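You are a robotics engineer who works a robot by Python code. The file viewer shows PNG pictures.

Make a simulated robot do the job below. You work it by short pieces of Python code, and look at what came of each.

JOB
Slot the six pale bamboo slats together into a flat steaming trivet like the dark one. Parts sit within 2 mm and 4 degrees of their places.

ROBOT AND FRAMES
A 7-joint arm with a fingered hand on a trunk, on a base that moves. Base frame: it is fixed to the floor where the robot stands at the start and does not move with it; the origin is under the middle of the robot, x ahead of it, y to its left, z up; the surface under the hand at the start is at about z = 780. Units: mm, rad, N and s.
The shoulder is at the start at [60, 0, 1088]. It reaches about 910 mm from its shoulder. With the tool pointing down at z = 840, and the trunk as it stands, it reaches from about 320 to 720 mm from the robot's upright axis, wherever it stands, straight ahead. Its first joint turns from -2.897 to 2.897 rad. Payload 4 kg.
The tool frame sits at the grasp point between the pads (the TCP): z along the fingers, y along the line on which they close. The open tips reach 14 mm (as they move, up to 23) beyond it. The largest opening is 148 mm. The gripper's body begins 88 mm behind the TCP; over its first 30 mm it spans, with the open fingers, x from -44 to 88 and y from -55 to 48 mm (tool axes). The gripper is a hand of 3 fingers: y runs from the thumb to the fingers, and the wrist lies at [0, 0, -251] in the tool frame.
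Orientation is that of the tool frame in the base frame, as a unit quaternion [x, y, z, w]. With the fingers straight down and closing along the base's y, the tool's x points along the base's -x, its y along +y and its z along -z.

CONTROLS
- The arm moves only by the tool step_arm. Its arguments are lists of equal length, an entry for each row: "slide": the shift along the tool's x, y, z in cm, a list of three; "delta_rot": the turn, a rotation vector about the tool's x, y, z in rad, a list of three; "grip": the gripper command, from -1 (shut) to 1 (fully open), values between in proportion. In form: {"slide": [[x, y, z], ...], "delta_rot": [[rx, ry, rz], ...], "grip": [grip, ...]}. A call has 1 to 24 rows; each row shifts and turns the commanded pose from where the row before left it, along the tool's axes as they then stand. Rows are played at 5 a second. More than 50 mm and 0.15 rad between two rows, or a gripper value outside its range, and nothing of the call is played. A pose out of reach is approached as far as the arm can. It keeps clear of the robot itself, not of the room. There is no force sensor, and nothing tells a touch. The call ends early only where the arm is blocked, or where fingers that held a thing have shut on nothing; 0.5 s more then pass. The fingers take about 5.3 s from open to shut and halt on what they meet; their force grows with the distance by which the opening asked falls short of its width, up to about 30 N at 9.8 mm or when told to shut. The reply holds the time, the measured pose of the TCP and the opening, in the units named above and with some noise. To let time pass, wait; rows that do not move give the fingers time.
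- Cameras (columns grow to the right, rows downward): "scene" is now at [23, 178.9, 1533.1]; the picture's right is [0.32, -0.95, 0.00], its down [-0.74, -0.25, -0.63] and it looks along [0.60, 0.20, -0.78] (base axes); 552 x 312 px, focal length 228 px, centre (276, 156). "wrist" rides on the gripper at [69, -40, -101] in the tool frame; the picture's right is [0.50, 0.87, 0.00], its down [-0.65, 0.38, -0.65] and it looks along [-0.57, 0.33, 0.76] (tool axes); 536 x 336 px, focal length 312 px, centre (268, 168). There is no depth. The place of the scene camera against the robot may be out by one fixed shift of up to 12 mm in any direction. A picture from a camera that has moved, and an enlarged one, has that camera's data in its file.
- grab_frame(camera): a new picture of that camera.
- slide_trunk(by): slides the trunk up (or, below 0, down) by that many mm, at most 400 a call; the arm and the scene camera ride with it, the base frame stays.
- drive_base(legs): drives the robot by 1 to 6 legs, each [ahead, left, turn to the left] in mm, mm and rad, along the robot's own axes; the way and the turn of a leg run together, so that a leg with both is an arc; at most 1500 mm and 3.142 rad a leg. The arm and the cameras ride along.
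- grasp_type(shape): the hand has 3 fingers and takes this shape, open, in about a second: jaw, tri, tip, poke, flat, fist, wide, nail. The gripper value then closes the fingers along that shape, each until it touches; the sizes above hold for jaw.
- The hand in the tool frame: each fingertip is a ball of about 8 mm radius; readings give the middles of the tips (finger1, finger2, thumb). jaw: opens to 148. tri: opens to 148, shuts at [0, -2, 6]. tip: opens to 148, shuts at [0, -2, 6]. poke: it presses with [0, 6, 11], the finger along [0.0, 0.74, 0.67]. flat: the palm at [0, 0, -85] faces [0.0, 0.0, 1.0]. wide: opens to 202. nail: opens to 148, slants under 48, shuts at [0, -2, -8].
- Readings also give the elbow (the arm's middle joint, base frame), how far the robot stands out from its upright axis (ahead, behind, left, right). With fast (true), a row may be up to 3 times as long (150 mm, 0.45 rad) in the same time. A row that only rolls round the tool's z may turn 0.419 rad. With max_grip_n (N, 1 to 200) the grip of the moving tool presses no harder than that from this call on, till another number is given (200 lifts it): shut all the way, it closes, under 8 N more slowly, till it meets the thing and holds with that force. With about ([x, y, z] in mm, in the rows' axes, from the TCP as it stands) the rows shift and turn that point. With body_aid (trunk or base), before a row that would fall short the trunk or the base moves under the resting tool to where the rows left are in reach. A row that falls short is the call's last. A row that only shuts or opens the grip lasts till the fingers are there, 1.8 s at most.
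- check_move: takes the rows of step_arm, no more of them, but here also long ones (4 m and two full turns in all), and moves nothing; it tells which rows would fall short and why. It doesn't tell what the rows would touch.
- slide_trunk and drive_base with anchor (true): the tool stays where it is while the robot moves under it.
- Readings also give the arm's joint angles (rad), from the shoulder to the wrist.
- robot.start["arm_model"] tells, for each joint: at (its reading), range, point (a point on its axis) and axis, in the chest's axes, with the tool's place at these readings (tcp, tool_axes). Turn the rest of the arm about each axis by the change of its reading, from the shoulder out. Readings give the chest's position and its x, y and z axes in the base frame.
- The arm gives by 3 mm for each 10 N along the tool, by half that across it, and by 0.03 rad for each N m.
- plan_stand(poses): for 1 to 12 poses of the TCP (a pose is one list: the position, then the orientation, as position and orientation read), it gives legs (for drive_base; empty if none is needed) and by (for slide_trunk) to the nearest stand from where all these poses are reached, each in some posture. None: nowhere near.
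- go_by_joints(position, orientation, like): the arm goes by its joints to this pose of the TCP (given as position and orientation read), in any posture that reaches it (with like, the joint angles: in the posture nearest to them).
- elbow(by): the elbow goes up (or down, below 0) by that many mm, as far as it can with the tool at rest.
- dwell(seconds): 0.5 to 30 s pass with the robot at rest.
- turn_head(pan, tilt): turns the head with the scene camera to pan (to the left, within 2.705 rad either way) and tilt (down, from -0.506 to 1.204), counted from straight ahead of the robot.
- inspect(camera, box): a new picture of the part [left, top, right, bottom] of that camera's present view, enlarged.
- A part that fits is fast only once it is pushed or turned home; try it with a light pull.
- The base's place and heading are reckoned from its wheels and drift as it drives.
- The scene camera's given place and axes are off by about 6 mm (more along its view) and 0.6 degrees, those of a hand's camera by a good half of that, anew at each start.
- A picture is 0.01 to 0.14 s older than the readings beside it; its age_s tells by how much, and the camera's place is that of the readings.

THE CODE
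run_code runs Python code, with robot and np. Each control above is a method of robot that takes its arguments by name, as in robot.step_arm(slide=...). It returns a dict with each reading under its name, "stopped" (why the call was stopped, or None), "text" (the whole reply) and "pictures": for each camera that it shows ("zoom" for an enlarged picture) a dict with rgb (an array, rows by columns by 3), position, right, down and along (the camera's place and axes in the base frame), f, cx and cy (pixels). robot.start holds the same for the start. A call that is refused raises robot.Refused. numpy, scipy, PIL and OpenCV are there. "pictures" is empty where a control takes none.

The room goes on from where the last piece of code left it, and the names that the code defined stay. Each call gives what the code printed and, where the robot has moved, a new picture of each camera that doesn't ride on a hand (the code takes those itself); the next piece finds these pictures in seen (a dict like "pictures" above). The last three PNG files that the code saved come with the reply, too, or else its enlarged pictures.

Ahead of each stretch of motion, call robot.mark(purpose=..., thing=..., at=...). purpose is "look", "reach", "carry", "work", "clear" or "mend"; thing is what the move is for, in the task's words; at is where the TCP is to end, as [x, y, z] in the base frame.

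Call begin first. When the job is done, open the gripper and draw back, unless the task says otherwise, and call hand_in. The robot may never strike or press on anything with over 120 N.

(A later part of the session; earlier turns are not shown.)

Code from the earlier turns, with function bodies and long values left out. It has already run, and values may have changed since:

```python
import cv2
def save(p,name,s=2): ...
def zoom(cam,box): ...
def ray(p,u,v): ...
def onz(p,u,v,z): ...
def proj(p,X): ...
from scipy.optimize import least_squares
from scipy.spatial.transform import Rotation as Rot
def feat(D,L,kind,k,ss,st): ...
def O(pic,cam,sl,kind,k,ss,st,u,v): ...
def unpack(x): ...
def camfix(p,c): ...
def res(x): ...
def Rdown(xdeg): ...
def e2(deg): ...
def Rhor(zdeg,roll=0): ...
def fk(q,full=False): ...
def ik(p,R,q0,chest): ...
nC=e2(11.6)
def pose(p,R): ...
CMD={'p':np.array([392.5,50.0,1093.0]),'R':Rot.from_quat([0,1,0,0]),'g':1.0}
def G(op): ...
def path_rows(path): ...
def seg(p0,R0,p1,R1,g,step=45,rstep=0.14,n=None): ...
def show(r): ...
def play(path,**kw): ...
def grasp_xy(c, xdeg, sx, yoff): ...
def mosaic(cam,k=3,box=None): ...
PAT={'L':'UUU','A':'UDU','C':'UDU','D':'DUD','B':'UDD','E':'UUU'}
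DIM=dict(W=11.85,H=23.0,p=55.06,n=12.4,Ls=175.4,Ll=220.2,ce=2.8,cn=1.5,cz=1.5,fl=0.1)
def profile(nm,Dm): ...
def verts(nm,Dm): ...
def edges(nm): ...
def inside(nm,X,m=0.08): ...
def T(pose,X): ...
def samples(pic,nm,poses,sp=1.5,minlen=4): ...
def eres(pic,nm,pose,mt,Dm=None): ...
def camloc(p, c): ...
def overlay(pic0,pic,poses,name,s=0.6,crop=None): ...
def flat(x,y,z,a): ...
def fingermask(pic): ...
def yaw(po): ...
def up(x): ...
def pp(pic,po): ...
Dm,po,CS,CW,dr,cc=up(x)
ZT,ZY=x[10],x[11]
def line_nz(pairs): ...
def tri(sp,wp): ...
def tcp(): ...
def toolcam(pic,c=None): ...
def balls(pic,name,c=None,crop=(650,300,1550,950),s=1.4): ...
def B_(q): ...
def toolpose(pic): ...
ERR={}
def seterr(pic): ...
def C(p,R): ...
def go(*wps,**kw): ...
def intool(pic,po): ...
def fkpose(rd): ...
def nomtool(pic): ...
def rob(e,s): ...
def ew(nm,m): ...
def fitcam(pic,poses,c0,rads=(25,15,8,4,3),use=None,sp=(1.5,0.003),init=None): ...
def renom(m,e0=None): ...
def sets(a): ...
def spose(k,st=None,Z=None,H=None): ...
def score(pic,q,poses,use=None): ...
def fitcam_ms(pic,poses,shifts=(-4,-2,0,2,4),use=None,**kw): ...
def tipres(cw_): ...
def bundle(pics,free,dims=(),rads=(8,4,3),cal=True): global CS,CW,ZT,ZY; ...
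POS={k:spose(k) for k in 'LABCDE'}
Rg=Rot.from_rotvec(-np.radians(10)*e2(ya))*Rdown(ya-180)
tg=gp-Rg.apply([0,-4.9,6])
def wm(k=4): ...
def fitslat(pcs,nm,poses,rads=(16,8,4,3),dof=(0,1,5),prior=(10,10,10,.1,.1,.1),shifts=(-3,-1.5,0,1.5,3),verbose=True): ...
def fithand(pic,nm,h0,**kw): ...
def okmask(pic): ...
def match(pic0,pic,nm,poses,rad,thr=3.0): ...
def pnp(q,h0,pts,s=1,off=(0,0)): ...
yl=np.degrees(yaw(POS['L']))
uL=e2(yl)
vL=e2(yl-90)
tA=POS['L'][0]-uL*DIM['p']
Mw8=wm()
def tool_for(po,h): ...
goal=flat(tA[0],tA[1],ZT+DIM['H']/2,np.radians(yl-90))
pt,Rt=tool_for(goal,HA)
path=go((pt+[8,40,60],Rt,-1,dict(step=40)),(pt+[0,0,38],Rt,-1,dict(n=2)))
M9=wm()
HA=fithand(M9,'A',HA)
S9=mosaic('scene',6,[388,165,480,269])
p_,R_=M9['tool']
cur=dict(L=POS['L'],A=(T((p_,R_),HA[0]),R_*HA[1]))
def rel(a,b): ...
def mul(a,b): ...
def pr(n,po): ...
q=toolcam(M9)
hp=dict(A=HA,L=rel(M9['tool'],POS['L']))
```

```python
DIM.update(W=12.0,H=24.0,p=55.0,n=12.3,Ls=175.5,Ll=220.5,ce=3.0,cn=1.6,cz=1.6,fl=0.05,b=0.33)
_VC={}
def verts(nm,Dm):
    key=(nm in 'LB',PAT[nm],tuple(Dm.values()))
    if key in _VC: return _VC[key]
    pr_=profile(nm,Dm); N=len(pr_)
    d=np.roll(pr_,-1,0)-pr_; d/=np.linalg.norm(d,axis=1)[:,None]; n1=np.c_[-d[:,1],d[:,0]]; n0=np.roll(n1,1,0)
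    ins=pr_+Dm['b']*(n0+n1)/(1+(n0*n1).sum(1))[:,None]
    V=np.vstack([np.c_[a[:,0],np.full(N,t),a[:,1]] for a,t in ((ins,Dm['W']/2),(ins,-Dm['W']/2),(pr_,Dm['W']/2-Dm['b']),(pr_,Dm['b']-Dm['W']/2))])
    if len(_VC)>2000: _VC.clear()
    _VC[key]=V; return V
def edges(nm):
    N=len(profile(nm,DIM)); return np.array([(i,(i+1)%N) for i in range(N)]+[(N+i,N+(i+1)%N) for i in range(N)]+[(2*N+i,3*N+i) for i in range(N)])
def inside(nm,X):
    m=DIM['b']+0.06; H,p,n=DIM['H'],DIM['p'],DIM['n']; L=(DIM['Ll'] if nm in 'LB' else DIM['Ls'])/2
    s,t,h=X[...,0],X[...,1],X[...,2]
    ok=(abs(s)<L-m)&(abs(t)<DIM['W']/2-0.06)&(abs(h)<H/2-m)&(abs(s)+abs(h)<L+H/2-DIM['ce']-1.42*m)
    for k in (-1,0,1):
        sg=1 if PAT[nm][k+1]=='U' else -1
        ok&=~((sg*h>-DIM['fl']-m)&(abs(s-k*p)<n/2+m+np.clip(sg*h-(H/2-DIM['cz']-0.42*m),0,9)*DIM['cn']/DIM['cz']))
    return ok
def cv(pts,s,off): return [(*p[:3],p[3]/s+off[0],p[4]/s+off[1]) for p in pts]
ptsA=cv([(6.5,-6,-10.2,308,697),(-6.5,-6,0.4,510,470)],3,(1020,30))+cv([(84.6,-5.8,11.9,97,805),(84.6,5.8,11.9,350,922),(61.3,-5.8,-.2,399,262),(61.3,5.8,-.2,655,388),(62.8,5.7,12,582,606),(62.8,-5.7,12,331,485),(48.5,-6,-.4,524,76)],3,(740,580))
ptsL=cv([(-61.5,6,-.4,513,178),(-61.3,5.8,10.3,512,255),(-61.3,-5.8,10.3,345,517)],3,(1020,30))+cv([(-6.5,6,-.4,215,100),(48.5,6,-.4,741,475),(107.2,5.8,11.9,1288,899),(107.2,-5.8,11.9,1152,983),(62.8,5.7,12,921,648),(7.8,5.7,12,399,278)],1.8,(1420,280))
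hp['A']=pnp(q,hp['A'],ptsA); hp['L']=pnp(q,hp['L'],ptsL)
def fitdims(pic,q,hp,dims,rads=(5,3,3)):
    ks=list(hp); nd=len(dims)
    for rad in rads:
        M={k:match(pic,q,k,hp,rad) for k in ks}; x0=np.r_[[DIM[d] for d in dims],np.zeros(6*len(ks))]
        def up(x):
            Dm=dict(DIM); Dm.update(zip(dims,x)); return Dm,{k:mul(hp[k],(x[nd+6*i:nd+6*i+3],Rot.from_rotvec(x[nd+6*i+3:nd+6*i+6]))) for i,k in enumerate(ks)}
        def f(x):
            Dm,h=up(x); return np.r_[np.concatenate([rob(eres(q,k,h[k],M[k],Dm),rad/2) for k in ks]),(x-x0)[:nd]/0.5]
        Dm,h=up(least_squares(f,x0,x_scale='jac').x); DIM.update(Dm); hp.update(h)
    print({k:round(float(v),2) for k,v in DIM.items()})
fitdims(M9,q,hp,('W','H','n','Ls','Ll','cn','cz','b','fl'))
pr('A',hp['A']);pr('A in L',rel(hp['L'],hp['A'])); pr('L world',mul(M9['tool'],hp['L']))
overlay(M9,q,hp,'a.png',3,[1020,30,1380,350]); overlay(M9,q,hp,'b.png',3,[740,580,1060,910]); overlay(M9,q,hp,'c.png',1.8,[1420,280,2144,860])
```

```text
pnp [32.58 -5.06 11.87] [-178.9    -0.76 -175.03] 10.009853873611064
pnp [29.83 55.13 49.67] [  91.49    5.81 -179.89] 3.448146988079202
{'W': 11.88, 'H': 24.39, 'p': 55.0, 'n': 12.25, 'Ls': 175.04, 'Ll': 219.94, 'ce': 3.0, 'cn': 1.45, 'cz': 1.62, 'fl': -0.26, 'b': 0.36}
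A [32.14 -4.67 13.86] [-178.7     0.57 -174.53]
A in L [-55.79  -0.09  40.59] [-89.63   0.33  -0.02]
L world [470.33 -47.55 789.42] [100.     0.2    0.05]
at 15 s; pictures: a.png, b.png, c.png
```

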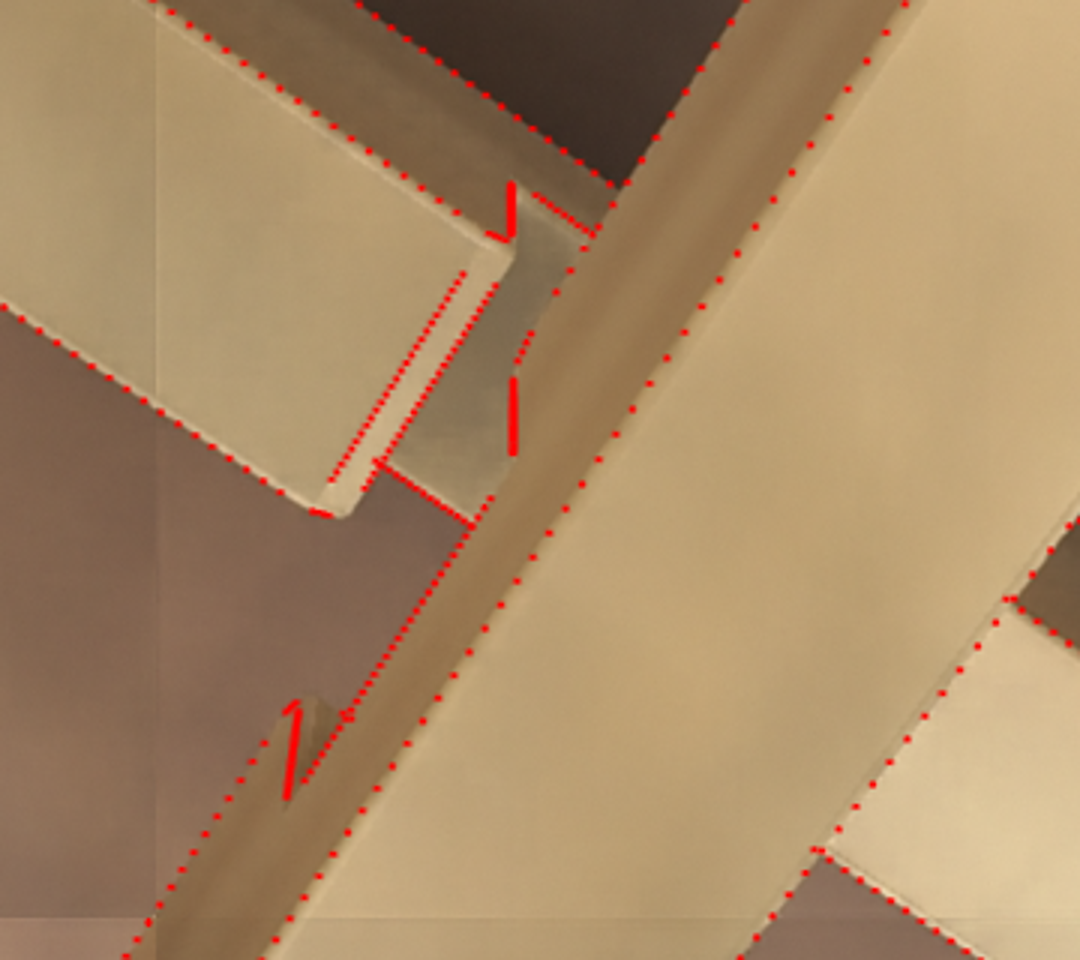

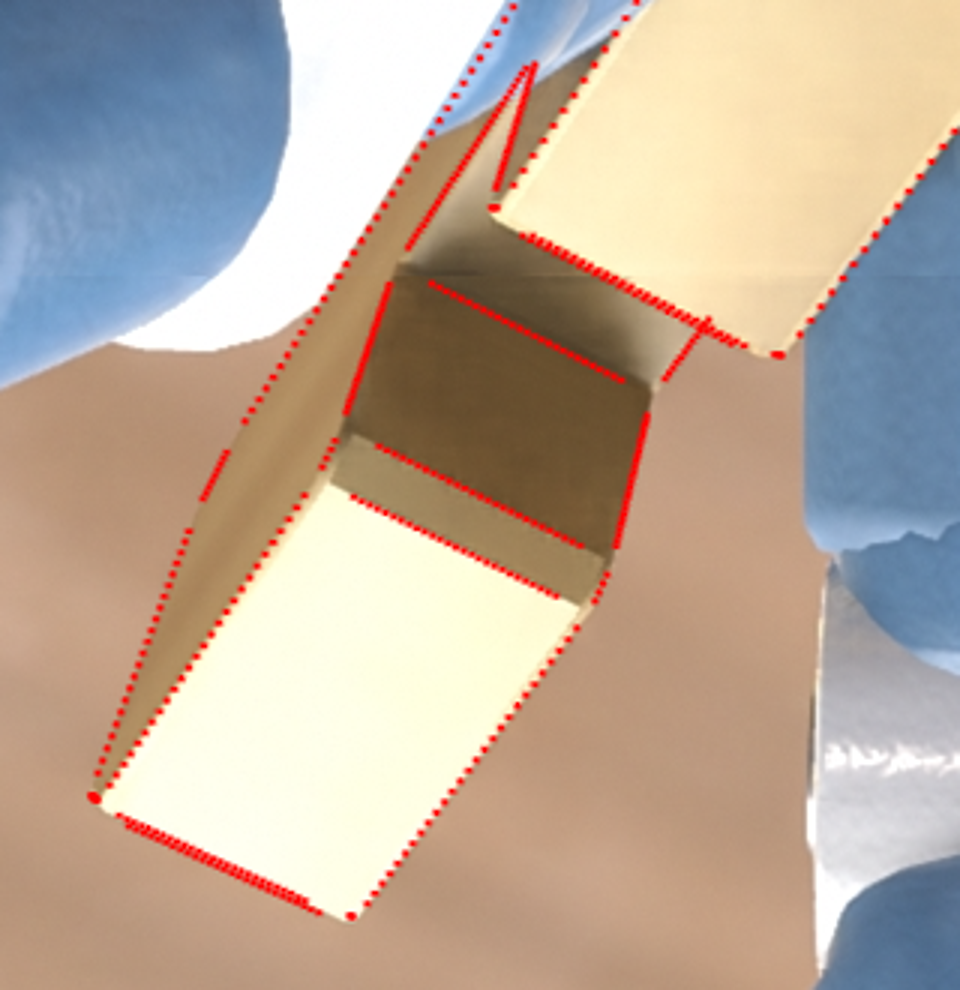

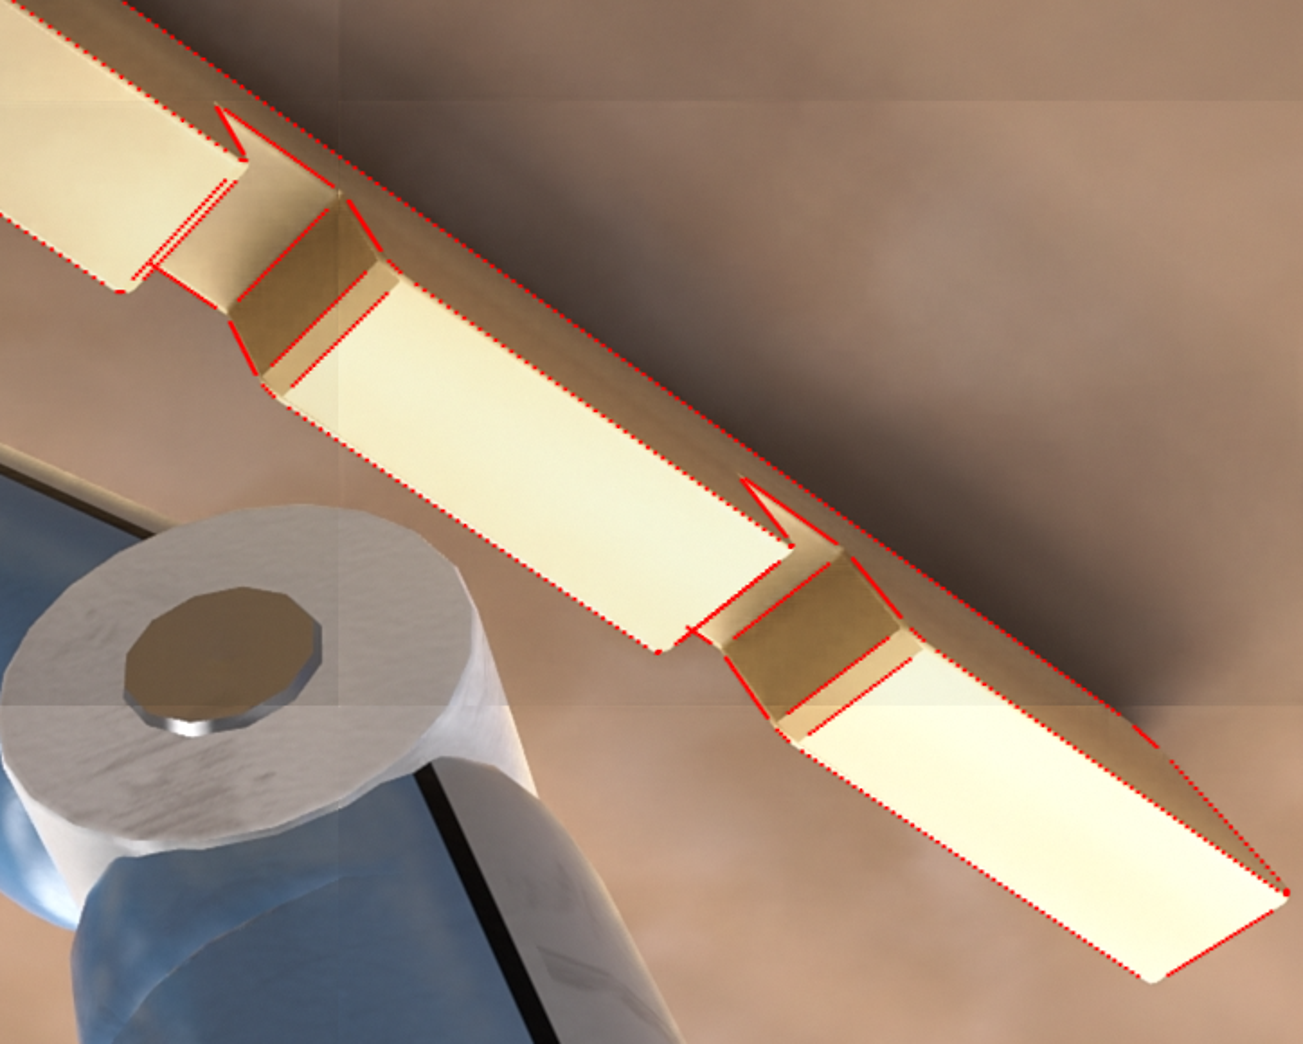

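```python
DIM.update(W=11.93,H=24.25,n=12.25,Ls=175.0,Ll=220.0,cn=1.5,cz=1.55,fl=-0.2,b=0.36)
def inv(a): return -a[1].inv().apply(a[0]),a[1].inv()
def delta(hp,nm,want,ref='L'): return mul(mul(hp[ref],want),inv(hp[nm]))
def servo(hp,nm,wants,g=-1,ref='L',**kw):
    base=(CMD['p'].copy(),CMD['R']); p,R=base; path=[]
    for want,n in wants:
        d=delta(hp,nm,want,ref); p2,R2=mul(base,d); path+=seg(p,R,p2,R2,g,n=n); p,R=p2,R2
    play(path,**kw)
    return {k:(v if k==nm else rel(d,v)) for k,v in hp.items()}
def LOC(nm,h=0): 
    p=55.0; return {'A':flat(-p,0,h,-np.pi/2),'C':flat(p,0,h,np.pi/2),'B':flat(0,0,h,-np.pi/2),'D':flat(0,-p,h,0),'E':flat(0,p,h,0),'L':flat(0,0,h,0)}[nm]
def look(hp,nm,others='L',rads=(12,6,3),ov=True):
    m=wm(); q=toolcam(m); hp=dict(hp)
    hp[nm]=fitslat([(m,q)],nm,hp,rads=rads,dof=range(6),prior=(2,2,2,.05,.03,.02),shifts=(-1.5,-.7,0,.7,1.5))
    for o in others:
        hp[o]=fitslat([(m,q)],o,hp,rads=rads,dof=range(6),prior=(2,2,2,.006,.006,.02),shifts=(-2,-1,0,1,2)); pr(' %s in %s'%(nm,o),rel(hp[o],hp[nm]))
    pr('L world',mul(m['tool'],hp['L']))
    if ov: overlay(m,q,hp,'a.png')
    return m,hp
hp=servo(hp,'A',[(LOC('A',26.5),2)])
M10,hp=look(hp,'A'); overlay(M10,q,hp,'b.png',3,[1020,30,1380,350])
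```

```text
stopped None
time_s 15.5
position [510.7, -87.1, 829.4]
opening 9.9
fingertips [[5.9, 4.9, 5.1], [-6.3, 4.3, 5.1], [0.1, -17.8, 8.0]]
joint angles [0.419, 0.881, -0.063, 1.443, -0.051, 0.768, -2.189]
chest position [-38.5, 177.4, 1087.4]
err [0.09 0.32 1.37] [-0.02  0.15 -0.03]
A [32.11 -4.62 13.97] [-178.67    0.67 -174.54] score 246 med 0.26
L [30.35 52.55 34.94] [ 91.12   5.58 179.52] score 458 med 0.17
 A in L [-54.88   0.41  26.43] [-90.15  -0.21  -0.13]
L world [470.72 -46.37 789.64] [100.01   0.07   0.04]
at 15 s; pictures: scene, a.png, b.png
```

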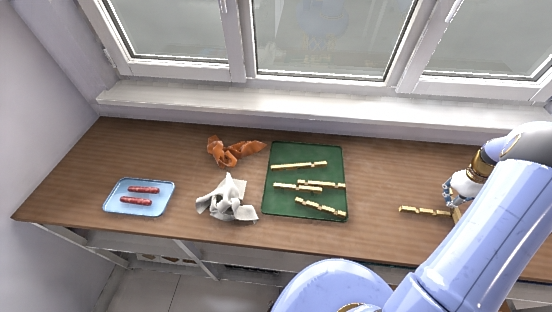

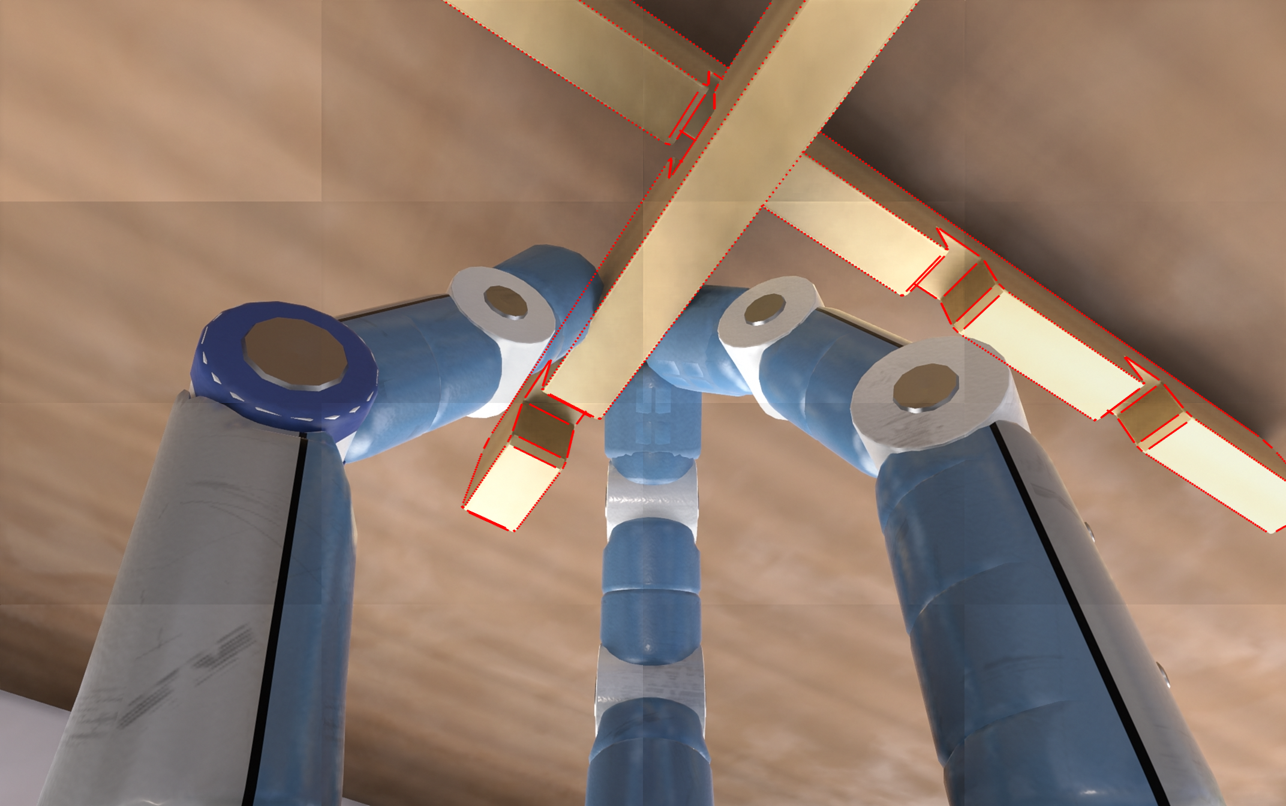

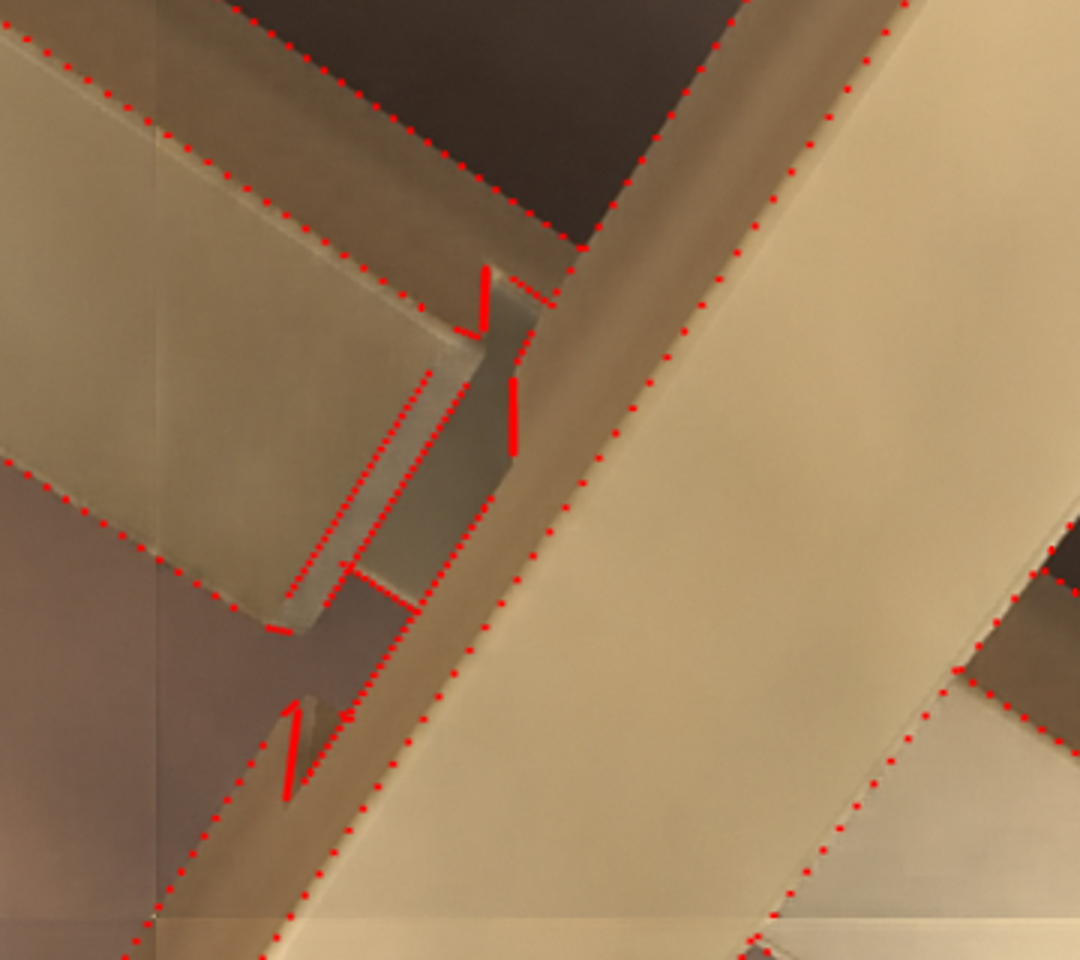

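```python
hp=servo(hp,'A',[(LOC('A',22),1),(LOC('A',7),4)])
M11,hp=look(hp,'A'); save(M11['rgb'][30:350,1020:1380],'b.png',3)
```

```text
stopped None
time_s 16.7
position [511.0, -88.4, 808.8]
opening 10.0
fingertips [[5.9, 4.9, 5.1], [-6.3, 4.3, 5.1], [0.1, -17.8, 8.0]]
joint angles [0.419, 0.925, -0.061, 1.433, -0.058, 0.738, -2.185]
chest position [-38.4, 177.4, 1087.4]
err [-0.1  -0.95  0.3 ] [-0.02  0.28  0.04]
A [32.14 -4.72 13.87] [-178.8     0.58 -174.54] score 219 med 0.25
L [30.7  50.51 14.88] [ 91.72   5.62 179.3 ] score 367 med 0.20
 A in L [-54.88  -0.29   6.42] [-89.43   0.17  -0.16]
L world [470.64 -47.41 789.18] [99.65 -0.03  0.1 ]
at 17 s; pictures: scene, a.png, b.png
```

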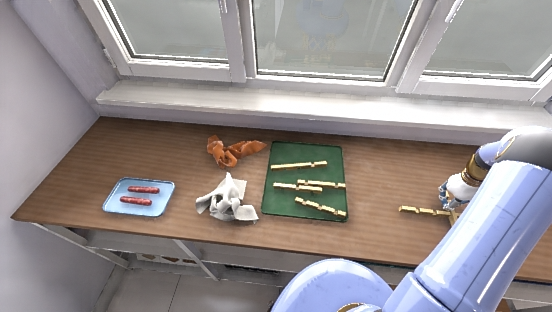

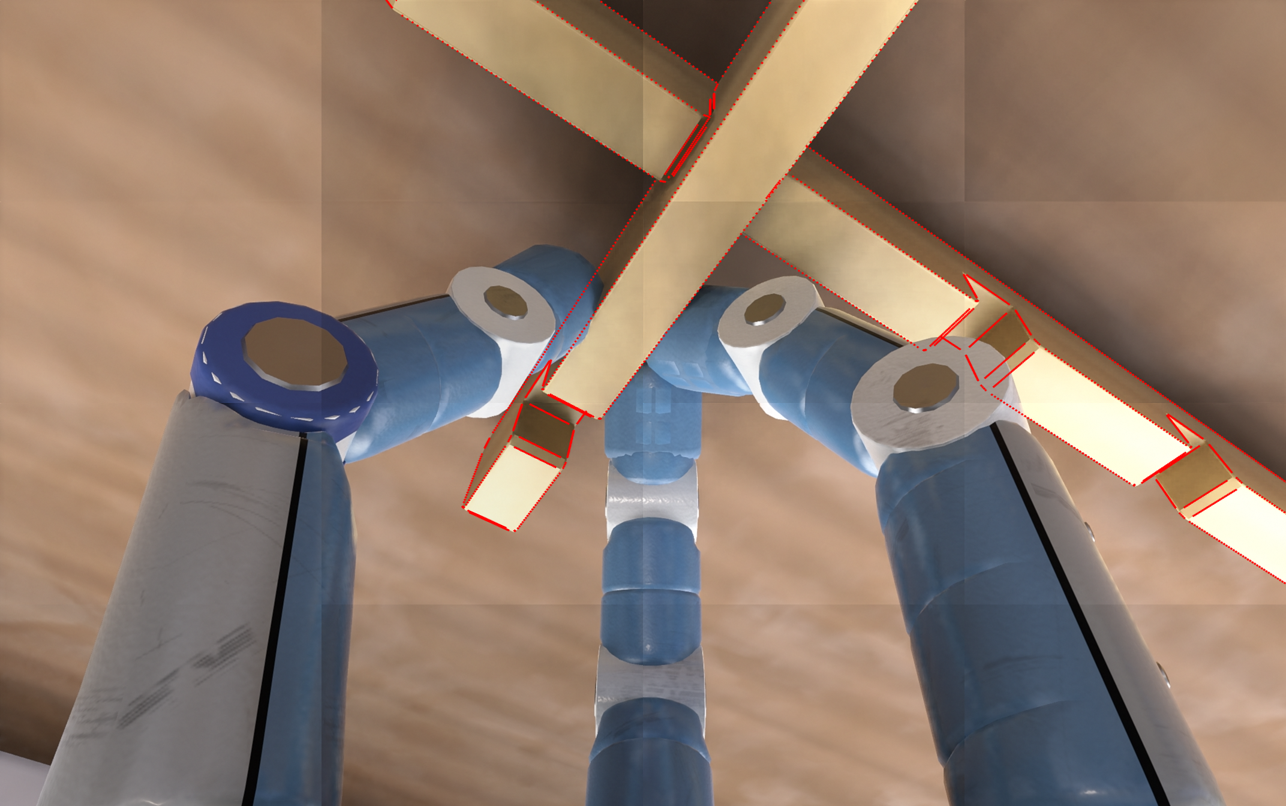

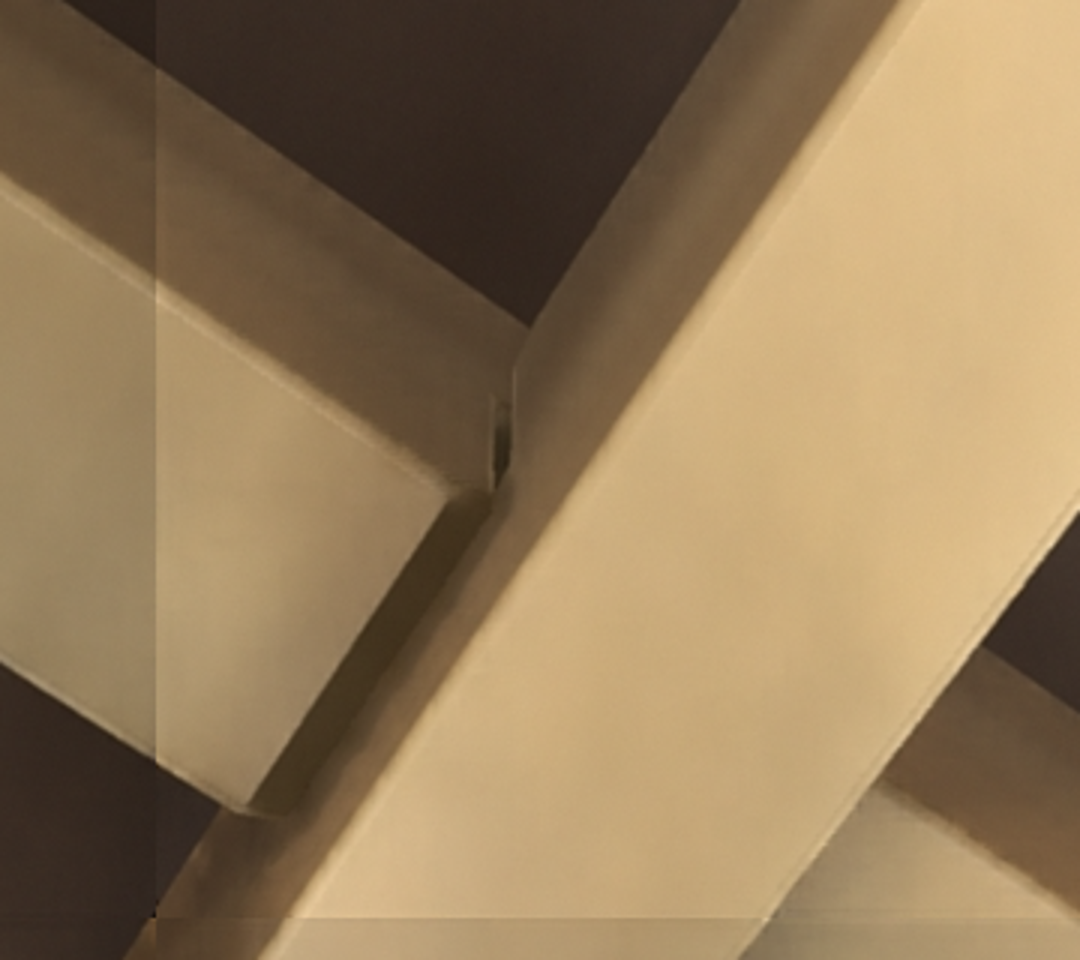

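```python
robot.mark(purpose='work',thing='first cross slat',at=[float(v) for v in CMD['p']-[0,0,7]])
hp=servo(hp,'A',[(LOC('A',-0.8),3)])
M12,hp=look(hp,'A'); save(M12['rgb'][30:450,1020:1480],'b.png',2.4)
```

```text
stopped None
time_s 17.5
position [510.9, -88.8, 802.1]
opening 10.0
fingertips [[5.9, 4.9, 5.1], [-6.3, 4.3, 5.1], [0.1, -17.8, 8.0]]
joint angles [0.419, 0.939, -0.061, 1.428, -0.056, 0.73, -2.176]
chest position [-38.6, 177.5, 1087.4]
err [-0.04 -0.85  0.71] [-0.31  0.28  0.16]
A [32.45 -4.84 13.84] [-178.86    1.04 -174.51] score 220 med 0.23
L [31.4  49.72  8.71] [ 91.1    5.62 179.22] score 377 med 0.27
 A in L [-54.81  -0.01   0.23] [-89.94  -0.26  -0.12]
L world [470.46 -47.52 788.93] [99.82  0.03  0.02]
at 18 s; pictures: scene, a.png, b.png
```

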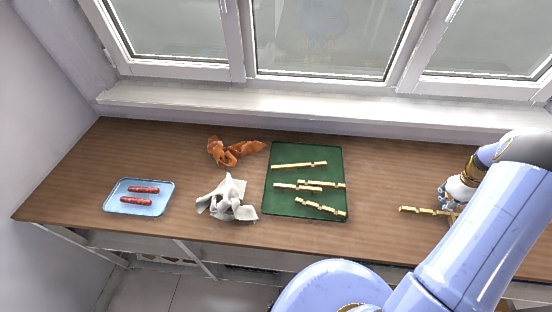

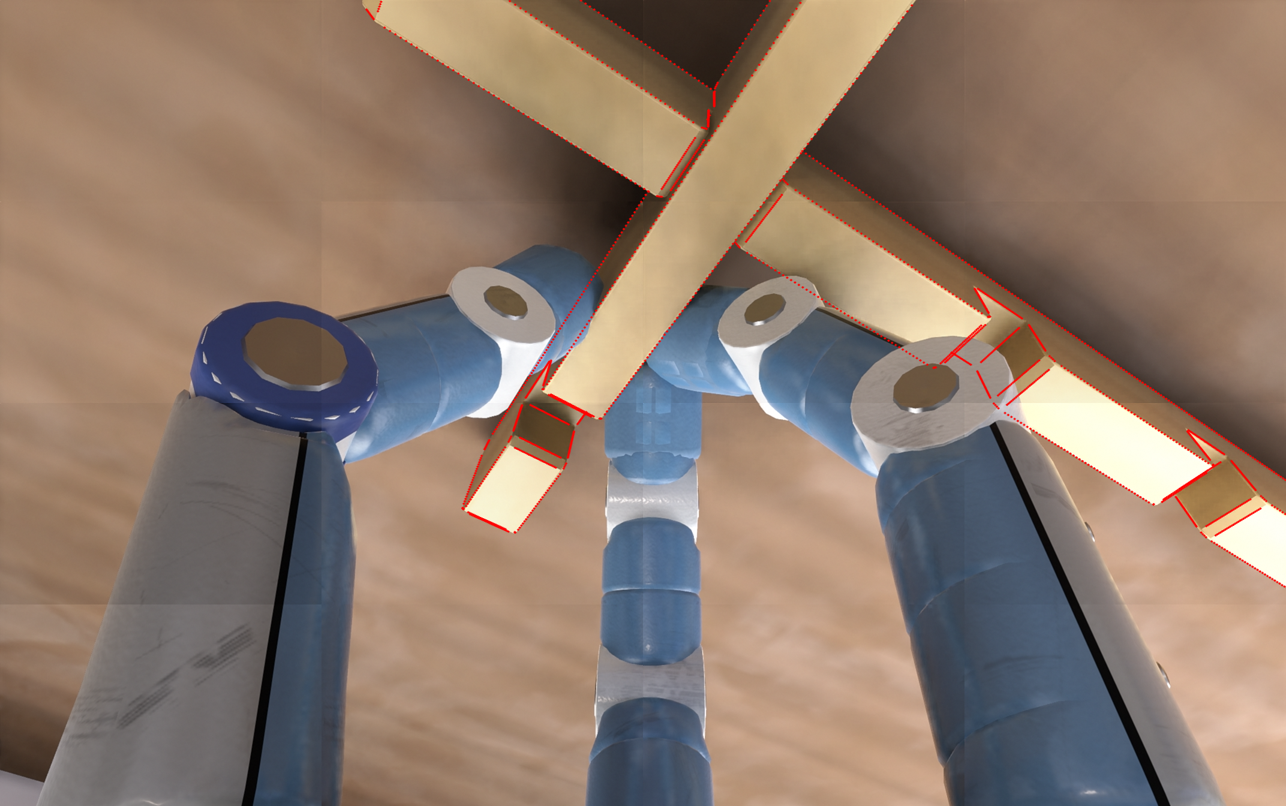

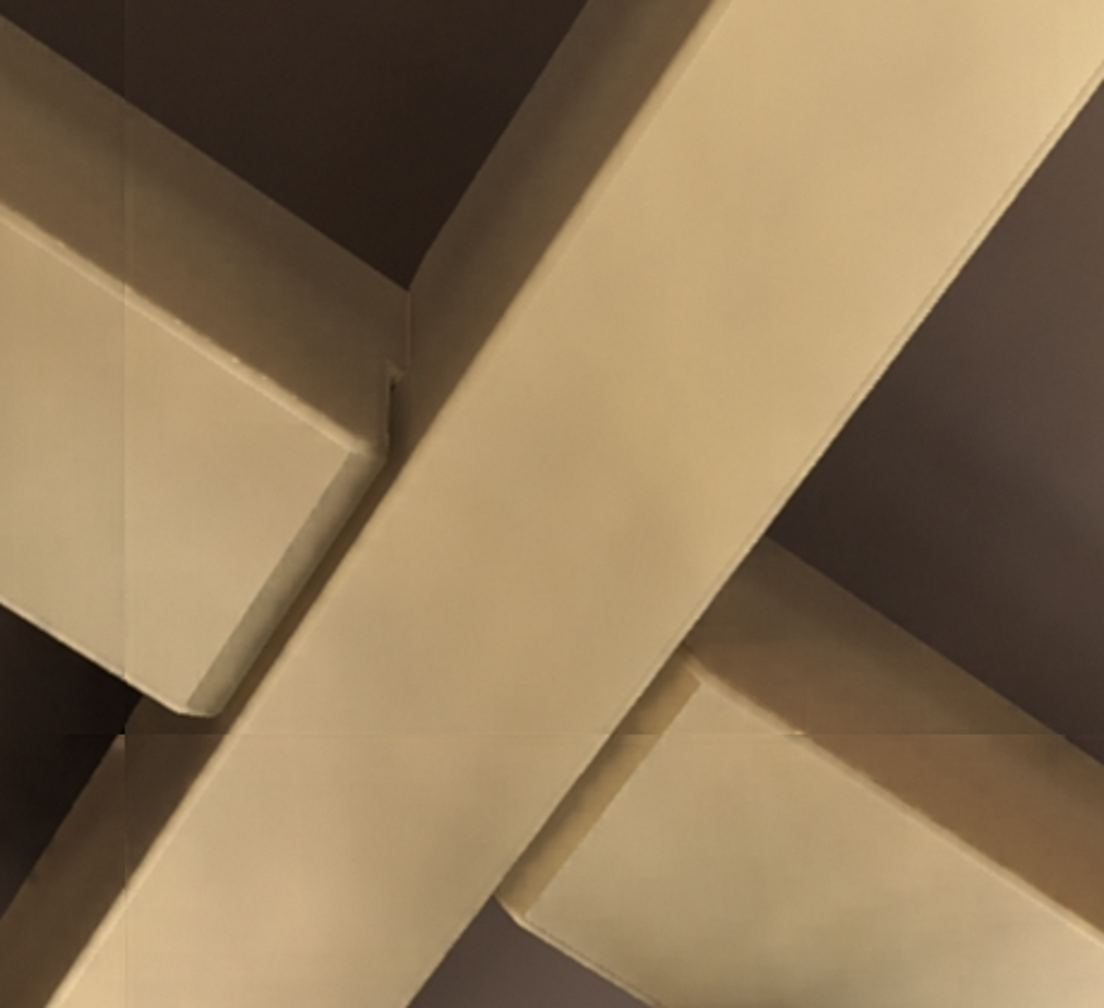

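```python
q=toolcam(M12); e=e2(30); nn=e2(-60)
def onplane(u,v,off):
    d=ray(q,u/.6,v/.6); X=q['position']+d*(off-q['position']@nn)/(d@nn); return round(X@e,1),round(X[2],1)
print('rho24',onplane(863,253,8.8),onplane(1043,347,9.6)); print('rho7.5',onplane(765,308,8.8),onplane(926,387,9.6)); print('rho82',onplane(987*1.2,117*1.2,8.8),onplane(1031*1.2,275*1.2,9.6))
print(hp['L'][1].inv().apply(M12['tips']-hp['L'][0]))
for rho in (18,20,22): print(rho,hp['L'][1].inv().apply(np.array([e*rho+[0,0,6],[0,-rho,6]])-hp['L'][0]).ravel())
```

```text
rho24 (np.float64(39.7), np.float64(-9.0)) (np.float64(51.8), np.float64(-40.1))
rho7.5 (np.float64(24.6), np.float64(-11.3)) (np.float64(40.0), np.float64(-39.4))
rho82 (np.float64(76.9), np.float64(-15.9)) (np.float64(65.7), np.float64(-47.0))
[[-43.76 -26.47   7.57]
 [-44.12 -38.68   7.44]
 [-66.52 -32.69   6.81]]
18 [-39.95 -16.69   6.42 -66.52 -32.83   8.81]
20 [-38.99 -14.93   6.35 -68.51 -32.87   9.01]
22 [-38.03 -13.18   6.28 -70.5  -32.91   9.2 ]
at 18 s; pictures: none, as the robot has not moved
```

```python
POS['L']=flat(470.5,-47.3,789.2,np.radians(99.85)); ZT=777.2
p0,R0=CMD['p'].copy(),CMD['R']; ax=R0.apply([1,0,0]); ax[2]=0
robot.mark(purpose='clear',thing='first cross slat',at=[float(v) for v in p0-ax*8+[0,0,40]])
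g=G(27)
r=play([(p0-ax*1,R0,g),(p0-ax*3,R0,g),(p0-ax*5.5,R0,g),(p0-ax*7.5+[0,0,1],R0,g),(p0-ax*8+[0,0,4],R0,g),(p0-ax*8+[0,0,16],R0,g),(p0-ax*8+[0,0,40],R0,G(33))])
M13=wm(); q=camloc(M13,CW); wp=dict(L=POS['L'],A=mul(POS['L'],LOC('A')))
for k in 'LA': wp[k]=fitslat([(M13,q)],k,wp,rads=(40,20,10,5,3),dof=range(6),prior=(5,5,1,.01,.01,.05))
pr('A in L',rel(wp['L'],wp['A'])); overlay(M13,q,wp,'a.png')
```

```text
stopped None
time_s 20.2
position [518.7, -87.1, 842.1]
opening 32.0
fingertips [[21.2, 12.3, 6.0], [-21.1, 11.2, 5.3], [0.4, -23.7, 6.2]]
joint angles [0.414, 0.88, -0.056, 1.401, -0.061, 0.815, -2.169]
chest position [-38.4, 177.4, 1087.4]
err [-0.1  -0.64  0.71] [-0.31  0.28  0.16]
L [469.32 -43.69 789.29] [99.13  0.02  0.05] score 111 med 0.43
A [ 474.49 -100.35  789.76] [ 9.42  0.19 -0.26] score 97 med 0.21
A in L [-56.77   3.89   0.45] [-89.71   0.14  -0.24]
at 20 s; pictures: scene, a.png
```

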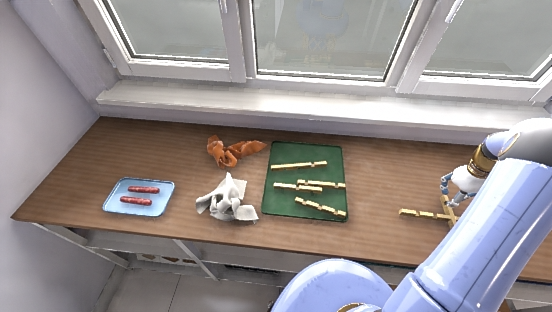

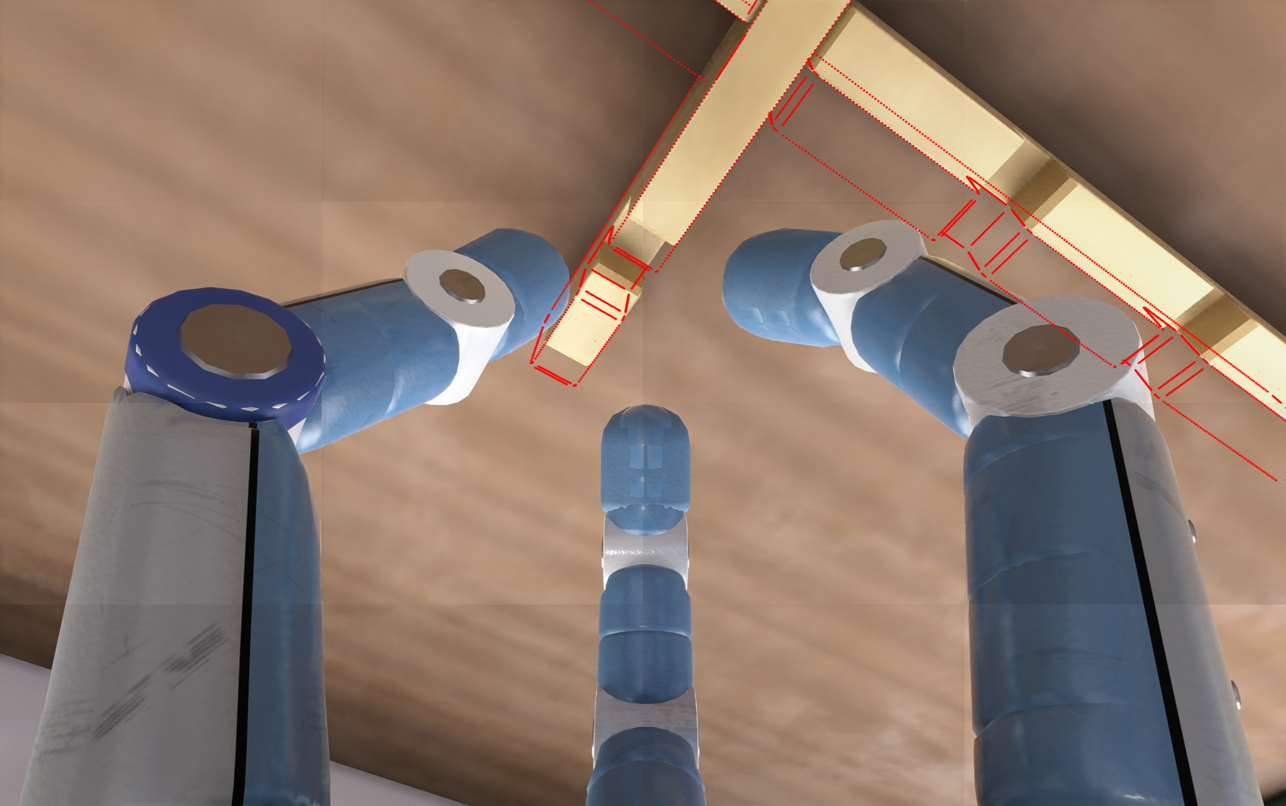

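```python
def coarse(pic,q,poses,grp,rng=16,arng=5,st=1.0,ast=0.5):
    ok=okmask(pic); sg=3.0 if pic['cam']=='wrist' else 1.2
    sm=cv2.GaussianBlur(pic['rgb'].astype(np.float32),(0,0),sg); gx=cv2.Sobel(sm,cv2.CV_32F,1,0).mean(2)/8*ok; gy=cv2.Sobel(sm,cv2.CV_32F,0,1).mean(2)/8*ok
    Xs=[];Ns=[]
    for n in grp:
        ii,jj,ff,X=samples(q,n,poses,2.0); V=verts(n,DIM); dv=poses[n][1].apply(V[jj]-V[ii]); tg=proj(q,X+dv*1e-3)-proj(q,X); tg/=np.linalg.norm(tg,axis=1)[:,None]; Xs.append(X); Ns.append(np.c_[-tg[:,1],tg[:,0]])
    X=np.vstack(Xs); N=np.vstack(Ns); ref=poses[grp[0]]; Xl=ref[1].inv().apply(X-ref[0]); best=(-1,)
    g=np.arange(-rng,rng+.01,st); D=np.stack(np.meshgrid(g,g,[0]),-1).reshape(-1,3); Hh,Ww=ok.shape
    for a in np.radians(np.arange(-arng,arng+.01,ast)):
        uv=proj(q,T(ref,Rot.from_euler('z',a).apply(Xl))[None]+ref[1].apply(D)[:,None]); u=np.clip(uv[...,0],0,Ww-1).astype(int); v=np.clip(uv[...,1],0,Hh-1).astype(int)
        s=np.minimum(abs(gx[v,u]*N[:,0]+gy[v,u]*N[:,1]),18/sg).sum(1); k=s.argmax()
        if s[k]>best[0]: best=(s[k],D[k],a)
    new=mul(ref,(best[1],Rot.from_euler('z',best[2]))); print('coarse',grp,best[1],round(np.degrees(best[2]),1))
    return {k:(mul(new,rel(ref,v)) if k in grp else v) for k,v in poses.items()}
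wp=coarse(M13,q,dict(L=POS['L'],A=mul(POS['L'],LOC('A'))),'LA',rng=20,arng=8)
for k in 'LA': wp[k]=fitslat([(M13,q)],k,wp,rads=(10,5,3),dof=range(6),prior=(5,5,1,.01,.01,.05))
pr('A in L',rel(wp['L'],wp['A'])); overlay(M13,q,wp,'a.png')
S13=mosaic('scene',6,[388,175,480,227]); overlay(S13,camloc(S13,CS),wp,'b.png',2)
```

```text
coarse LA [ 3. 12.  0.] -1.0
L [457.67 -47.29 790.38] [99.17 -0.02  0.22] score 428 med 0.18
A [ 466.49 -101.72  790.13] [ 9.33 -0.24 -0.14] score 202 med 0.12
A in L [-55.13  -0.04  -0.24] [-89.83  -0.46  -0.16]
at 20 s; pictures: a.png, b.png
```

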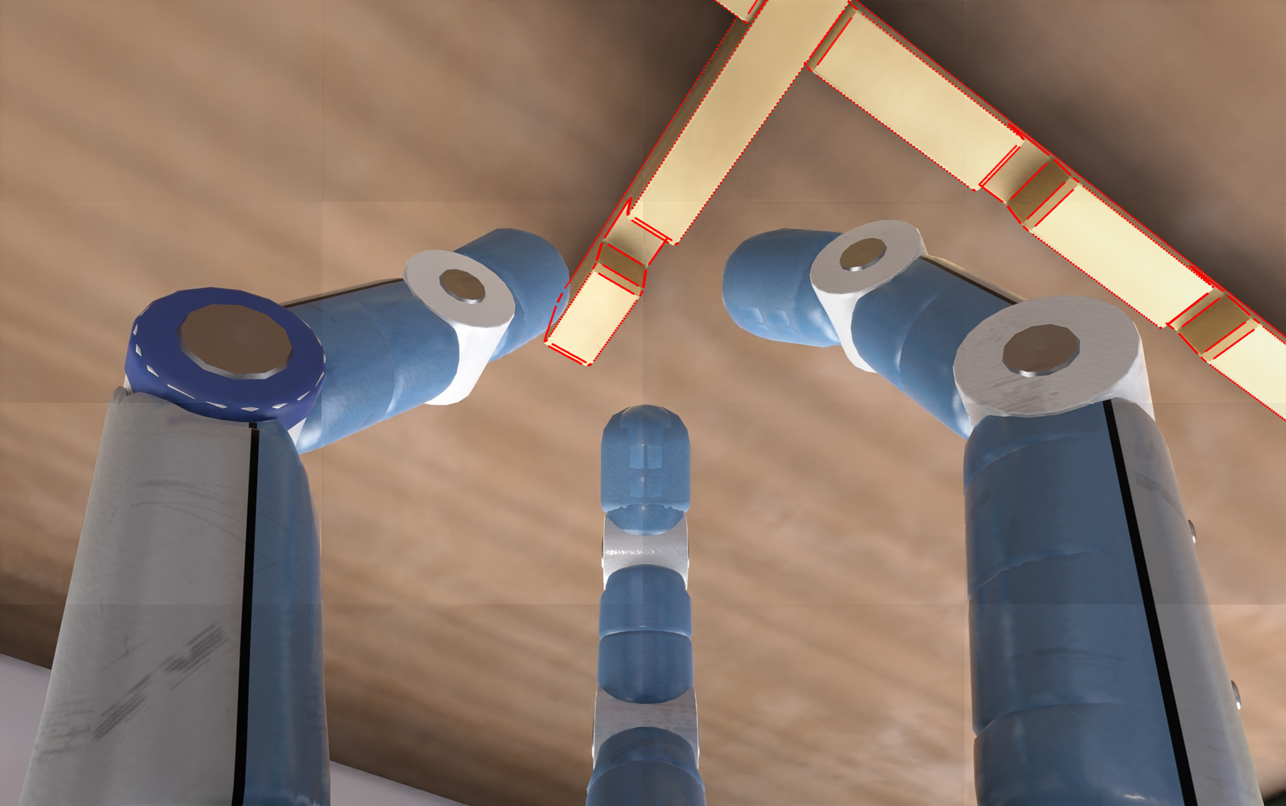

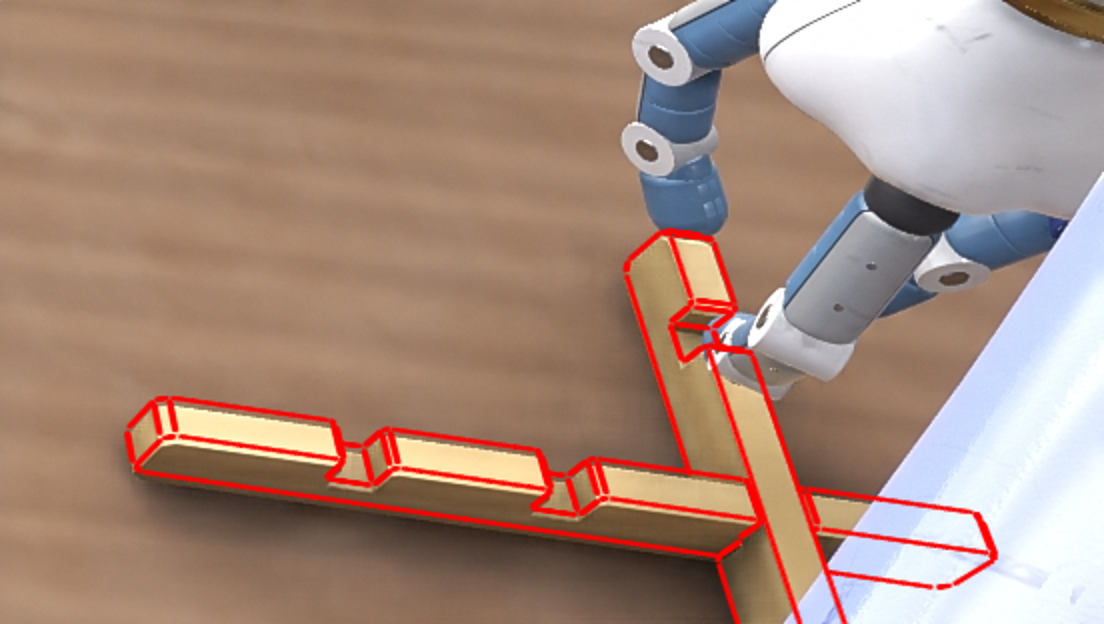

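```python
POS['L']=flat(457.9,-47.3,789.5,np.radians(99.2)); POS['A']=mul(POS['L'],LOC('A'))
for k in 'BCDE': POS[k]=flat(POS[k][0][0],POS[k][0][1],794.3,yaw(POS[k]))
def err_from(m): ERR['p']=m['tool'][0]-CMD['p']; ERR['R']=m['tool'][1]*CMD['R'].inv()
def hold(sx,sgn,depth=5.5,y=-5.6):
    # slat pose in the tool frame: centre at tool x=sx, slat +s along sgn*tool x
    return (np.array([sx,y,6+12-depth]),Rot.from_matrix(np.diag([sgn,-sgn,-1.])))
err_from(M13); ERR['p']=np.array([-1.0,-1.0,0.0]); ERR['R']=Rot.from_rotvec(np.radians([-0.15,0.2,0.1]))
HC=hold(35,1); tg,Rg=tool_for(POS['C'],HC)
robot.mark(purpose='reach',thing='second cross slat',at=[float(v) for v in tg])
path=go((tg+[2,-25,38],Rg,G(34),dict(step=45)),(tg+[0,0,24],Rg,G(34),dict(n=1)))
print(robot.check_move(**path_rows(path))['text']); r=play(path)
def hover_look(nm,others,h):
    m=wm(); q=camloc(m,CW); wp={k:POS[k] for k in nm+others}
    wp=coarse(m,q,wp,nm,rng=8,arng=3); wp[nm]=fitslat([(m,q)],nm,wp,rads=(10,5,3),dof=range(6),prior=(5,5,1.5,.005,.005,.05),shifts=(-1.5,-.7,0,.7,1.5))
    overlay(m,q,wp,'a.png'); print('moved',wp[nm][0]-POS[nm][0]); POS[nm]=flat(*wp[nm][0],yaw(wp[nm])); err_from(m)
    tg,Rg=tool_for(POS[nm],h); print('to go',tg-m['tool'][0],np.degrees((Rg*m['tool'][1].inv()).as_rotvec())); return m,tg,Rg
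M14,tg,Rg=hover_look('C','BDE',HC)
```

```text
every row is in reach
fingertips at the last pose, as now bent (base frame): [[476.0, 330.0, 825.0], [485.0, 289.0, 825.0], [445.0, 302.0, 825.0]]
stopped None
time_s 23.3
position [469.2, 306.9, 829.9]
opening 32.7
fingertips [[21.8, 13.1, 5.5], [-21.1, 11.2, 5.3], [0.4, -23.7, 6.2]]
joint angles [-0.569, 0.745, -0.379, 1.798, 0.408, 0.679, -0.251]
chest position [-38.6, 177.4, 1087.9]
err [ 0.01 -0.64 -0.9 ] [-0.24  0.27  0.13]
coarse C [-2.  0.  0.] -0.5
C [455.45 337.49 794.15] [102.04   0.14   0.12] score 245 med 0.11
moved [ 0.1  -2.1  -0.15]
to go [ -1.28  -1.72 -23.41] [ 0.08 -0.1  -0.02]
at 23 s; pictures: scene, a.png
```

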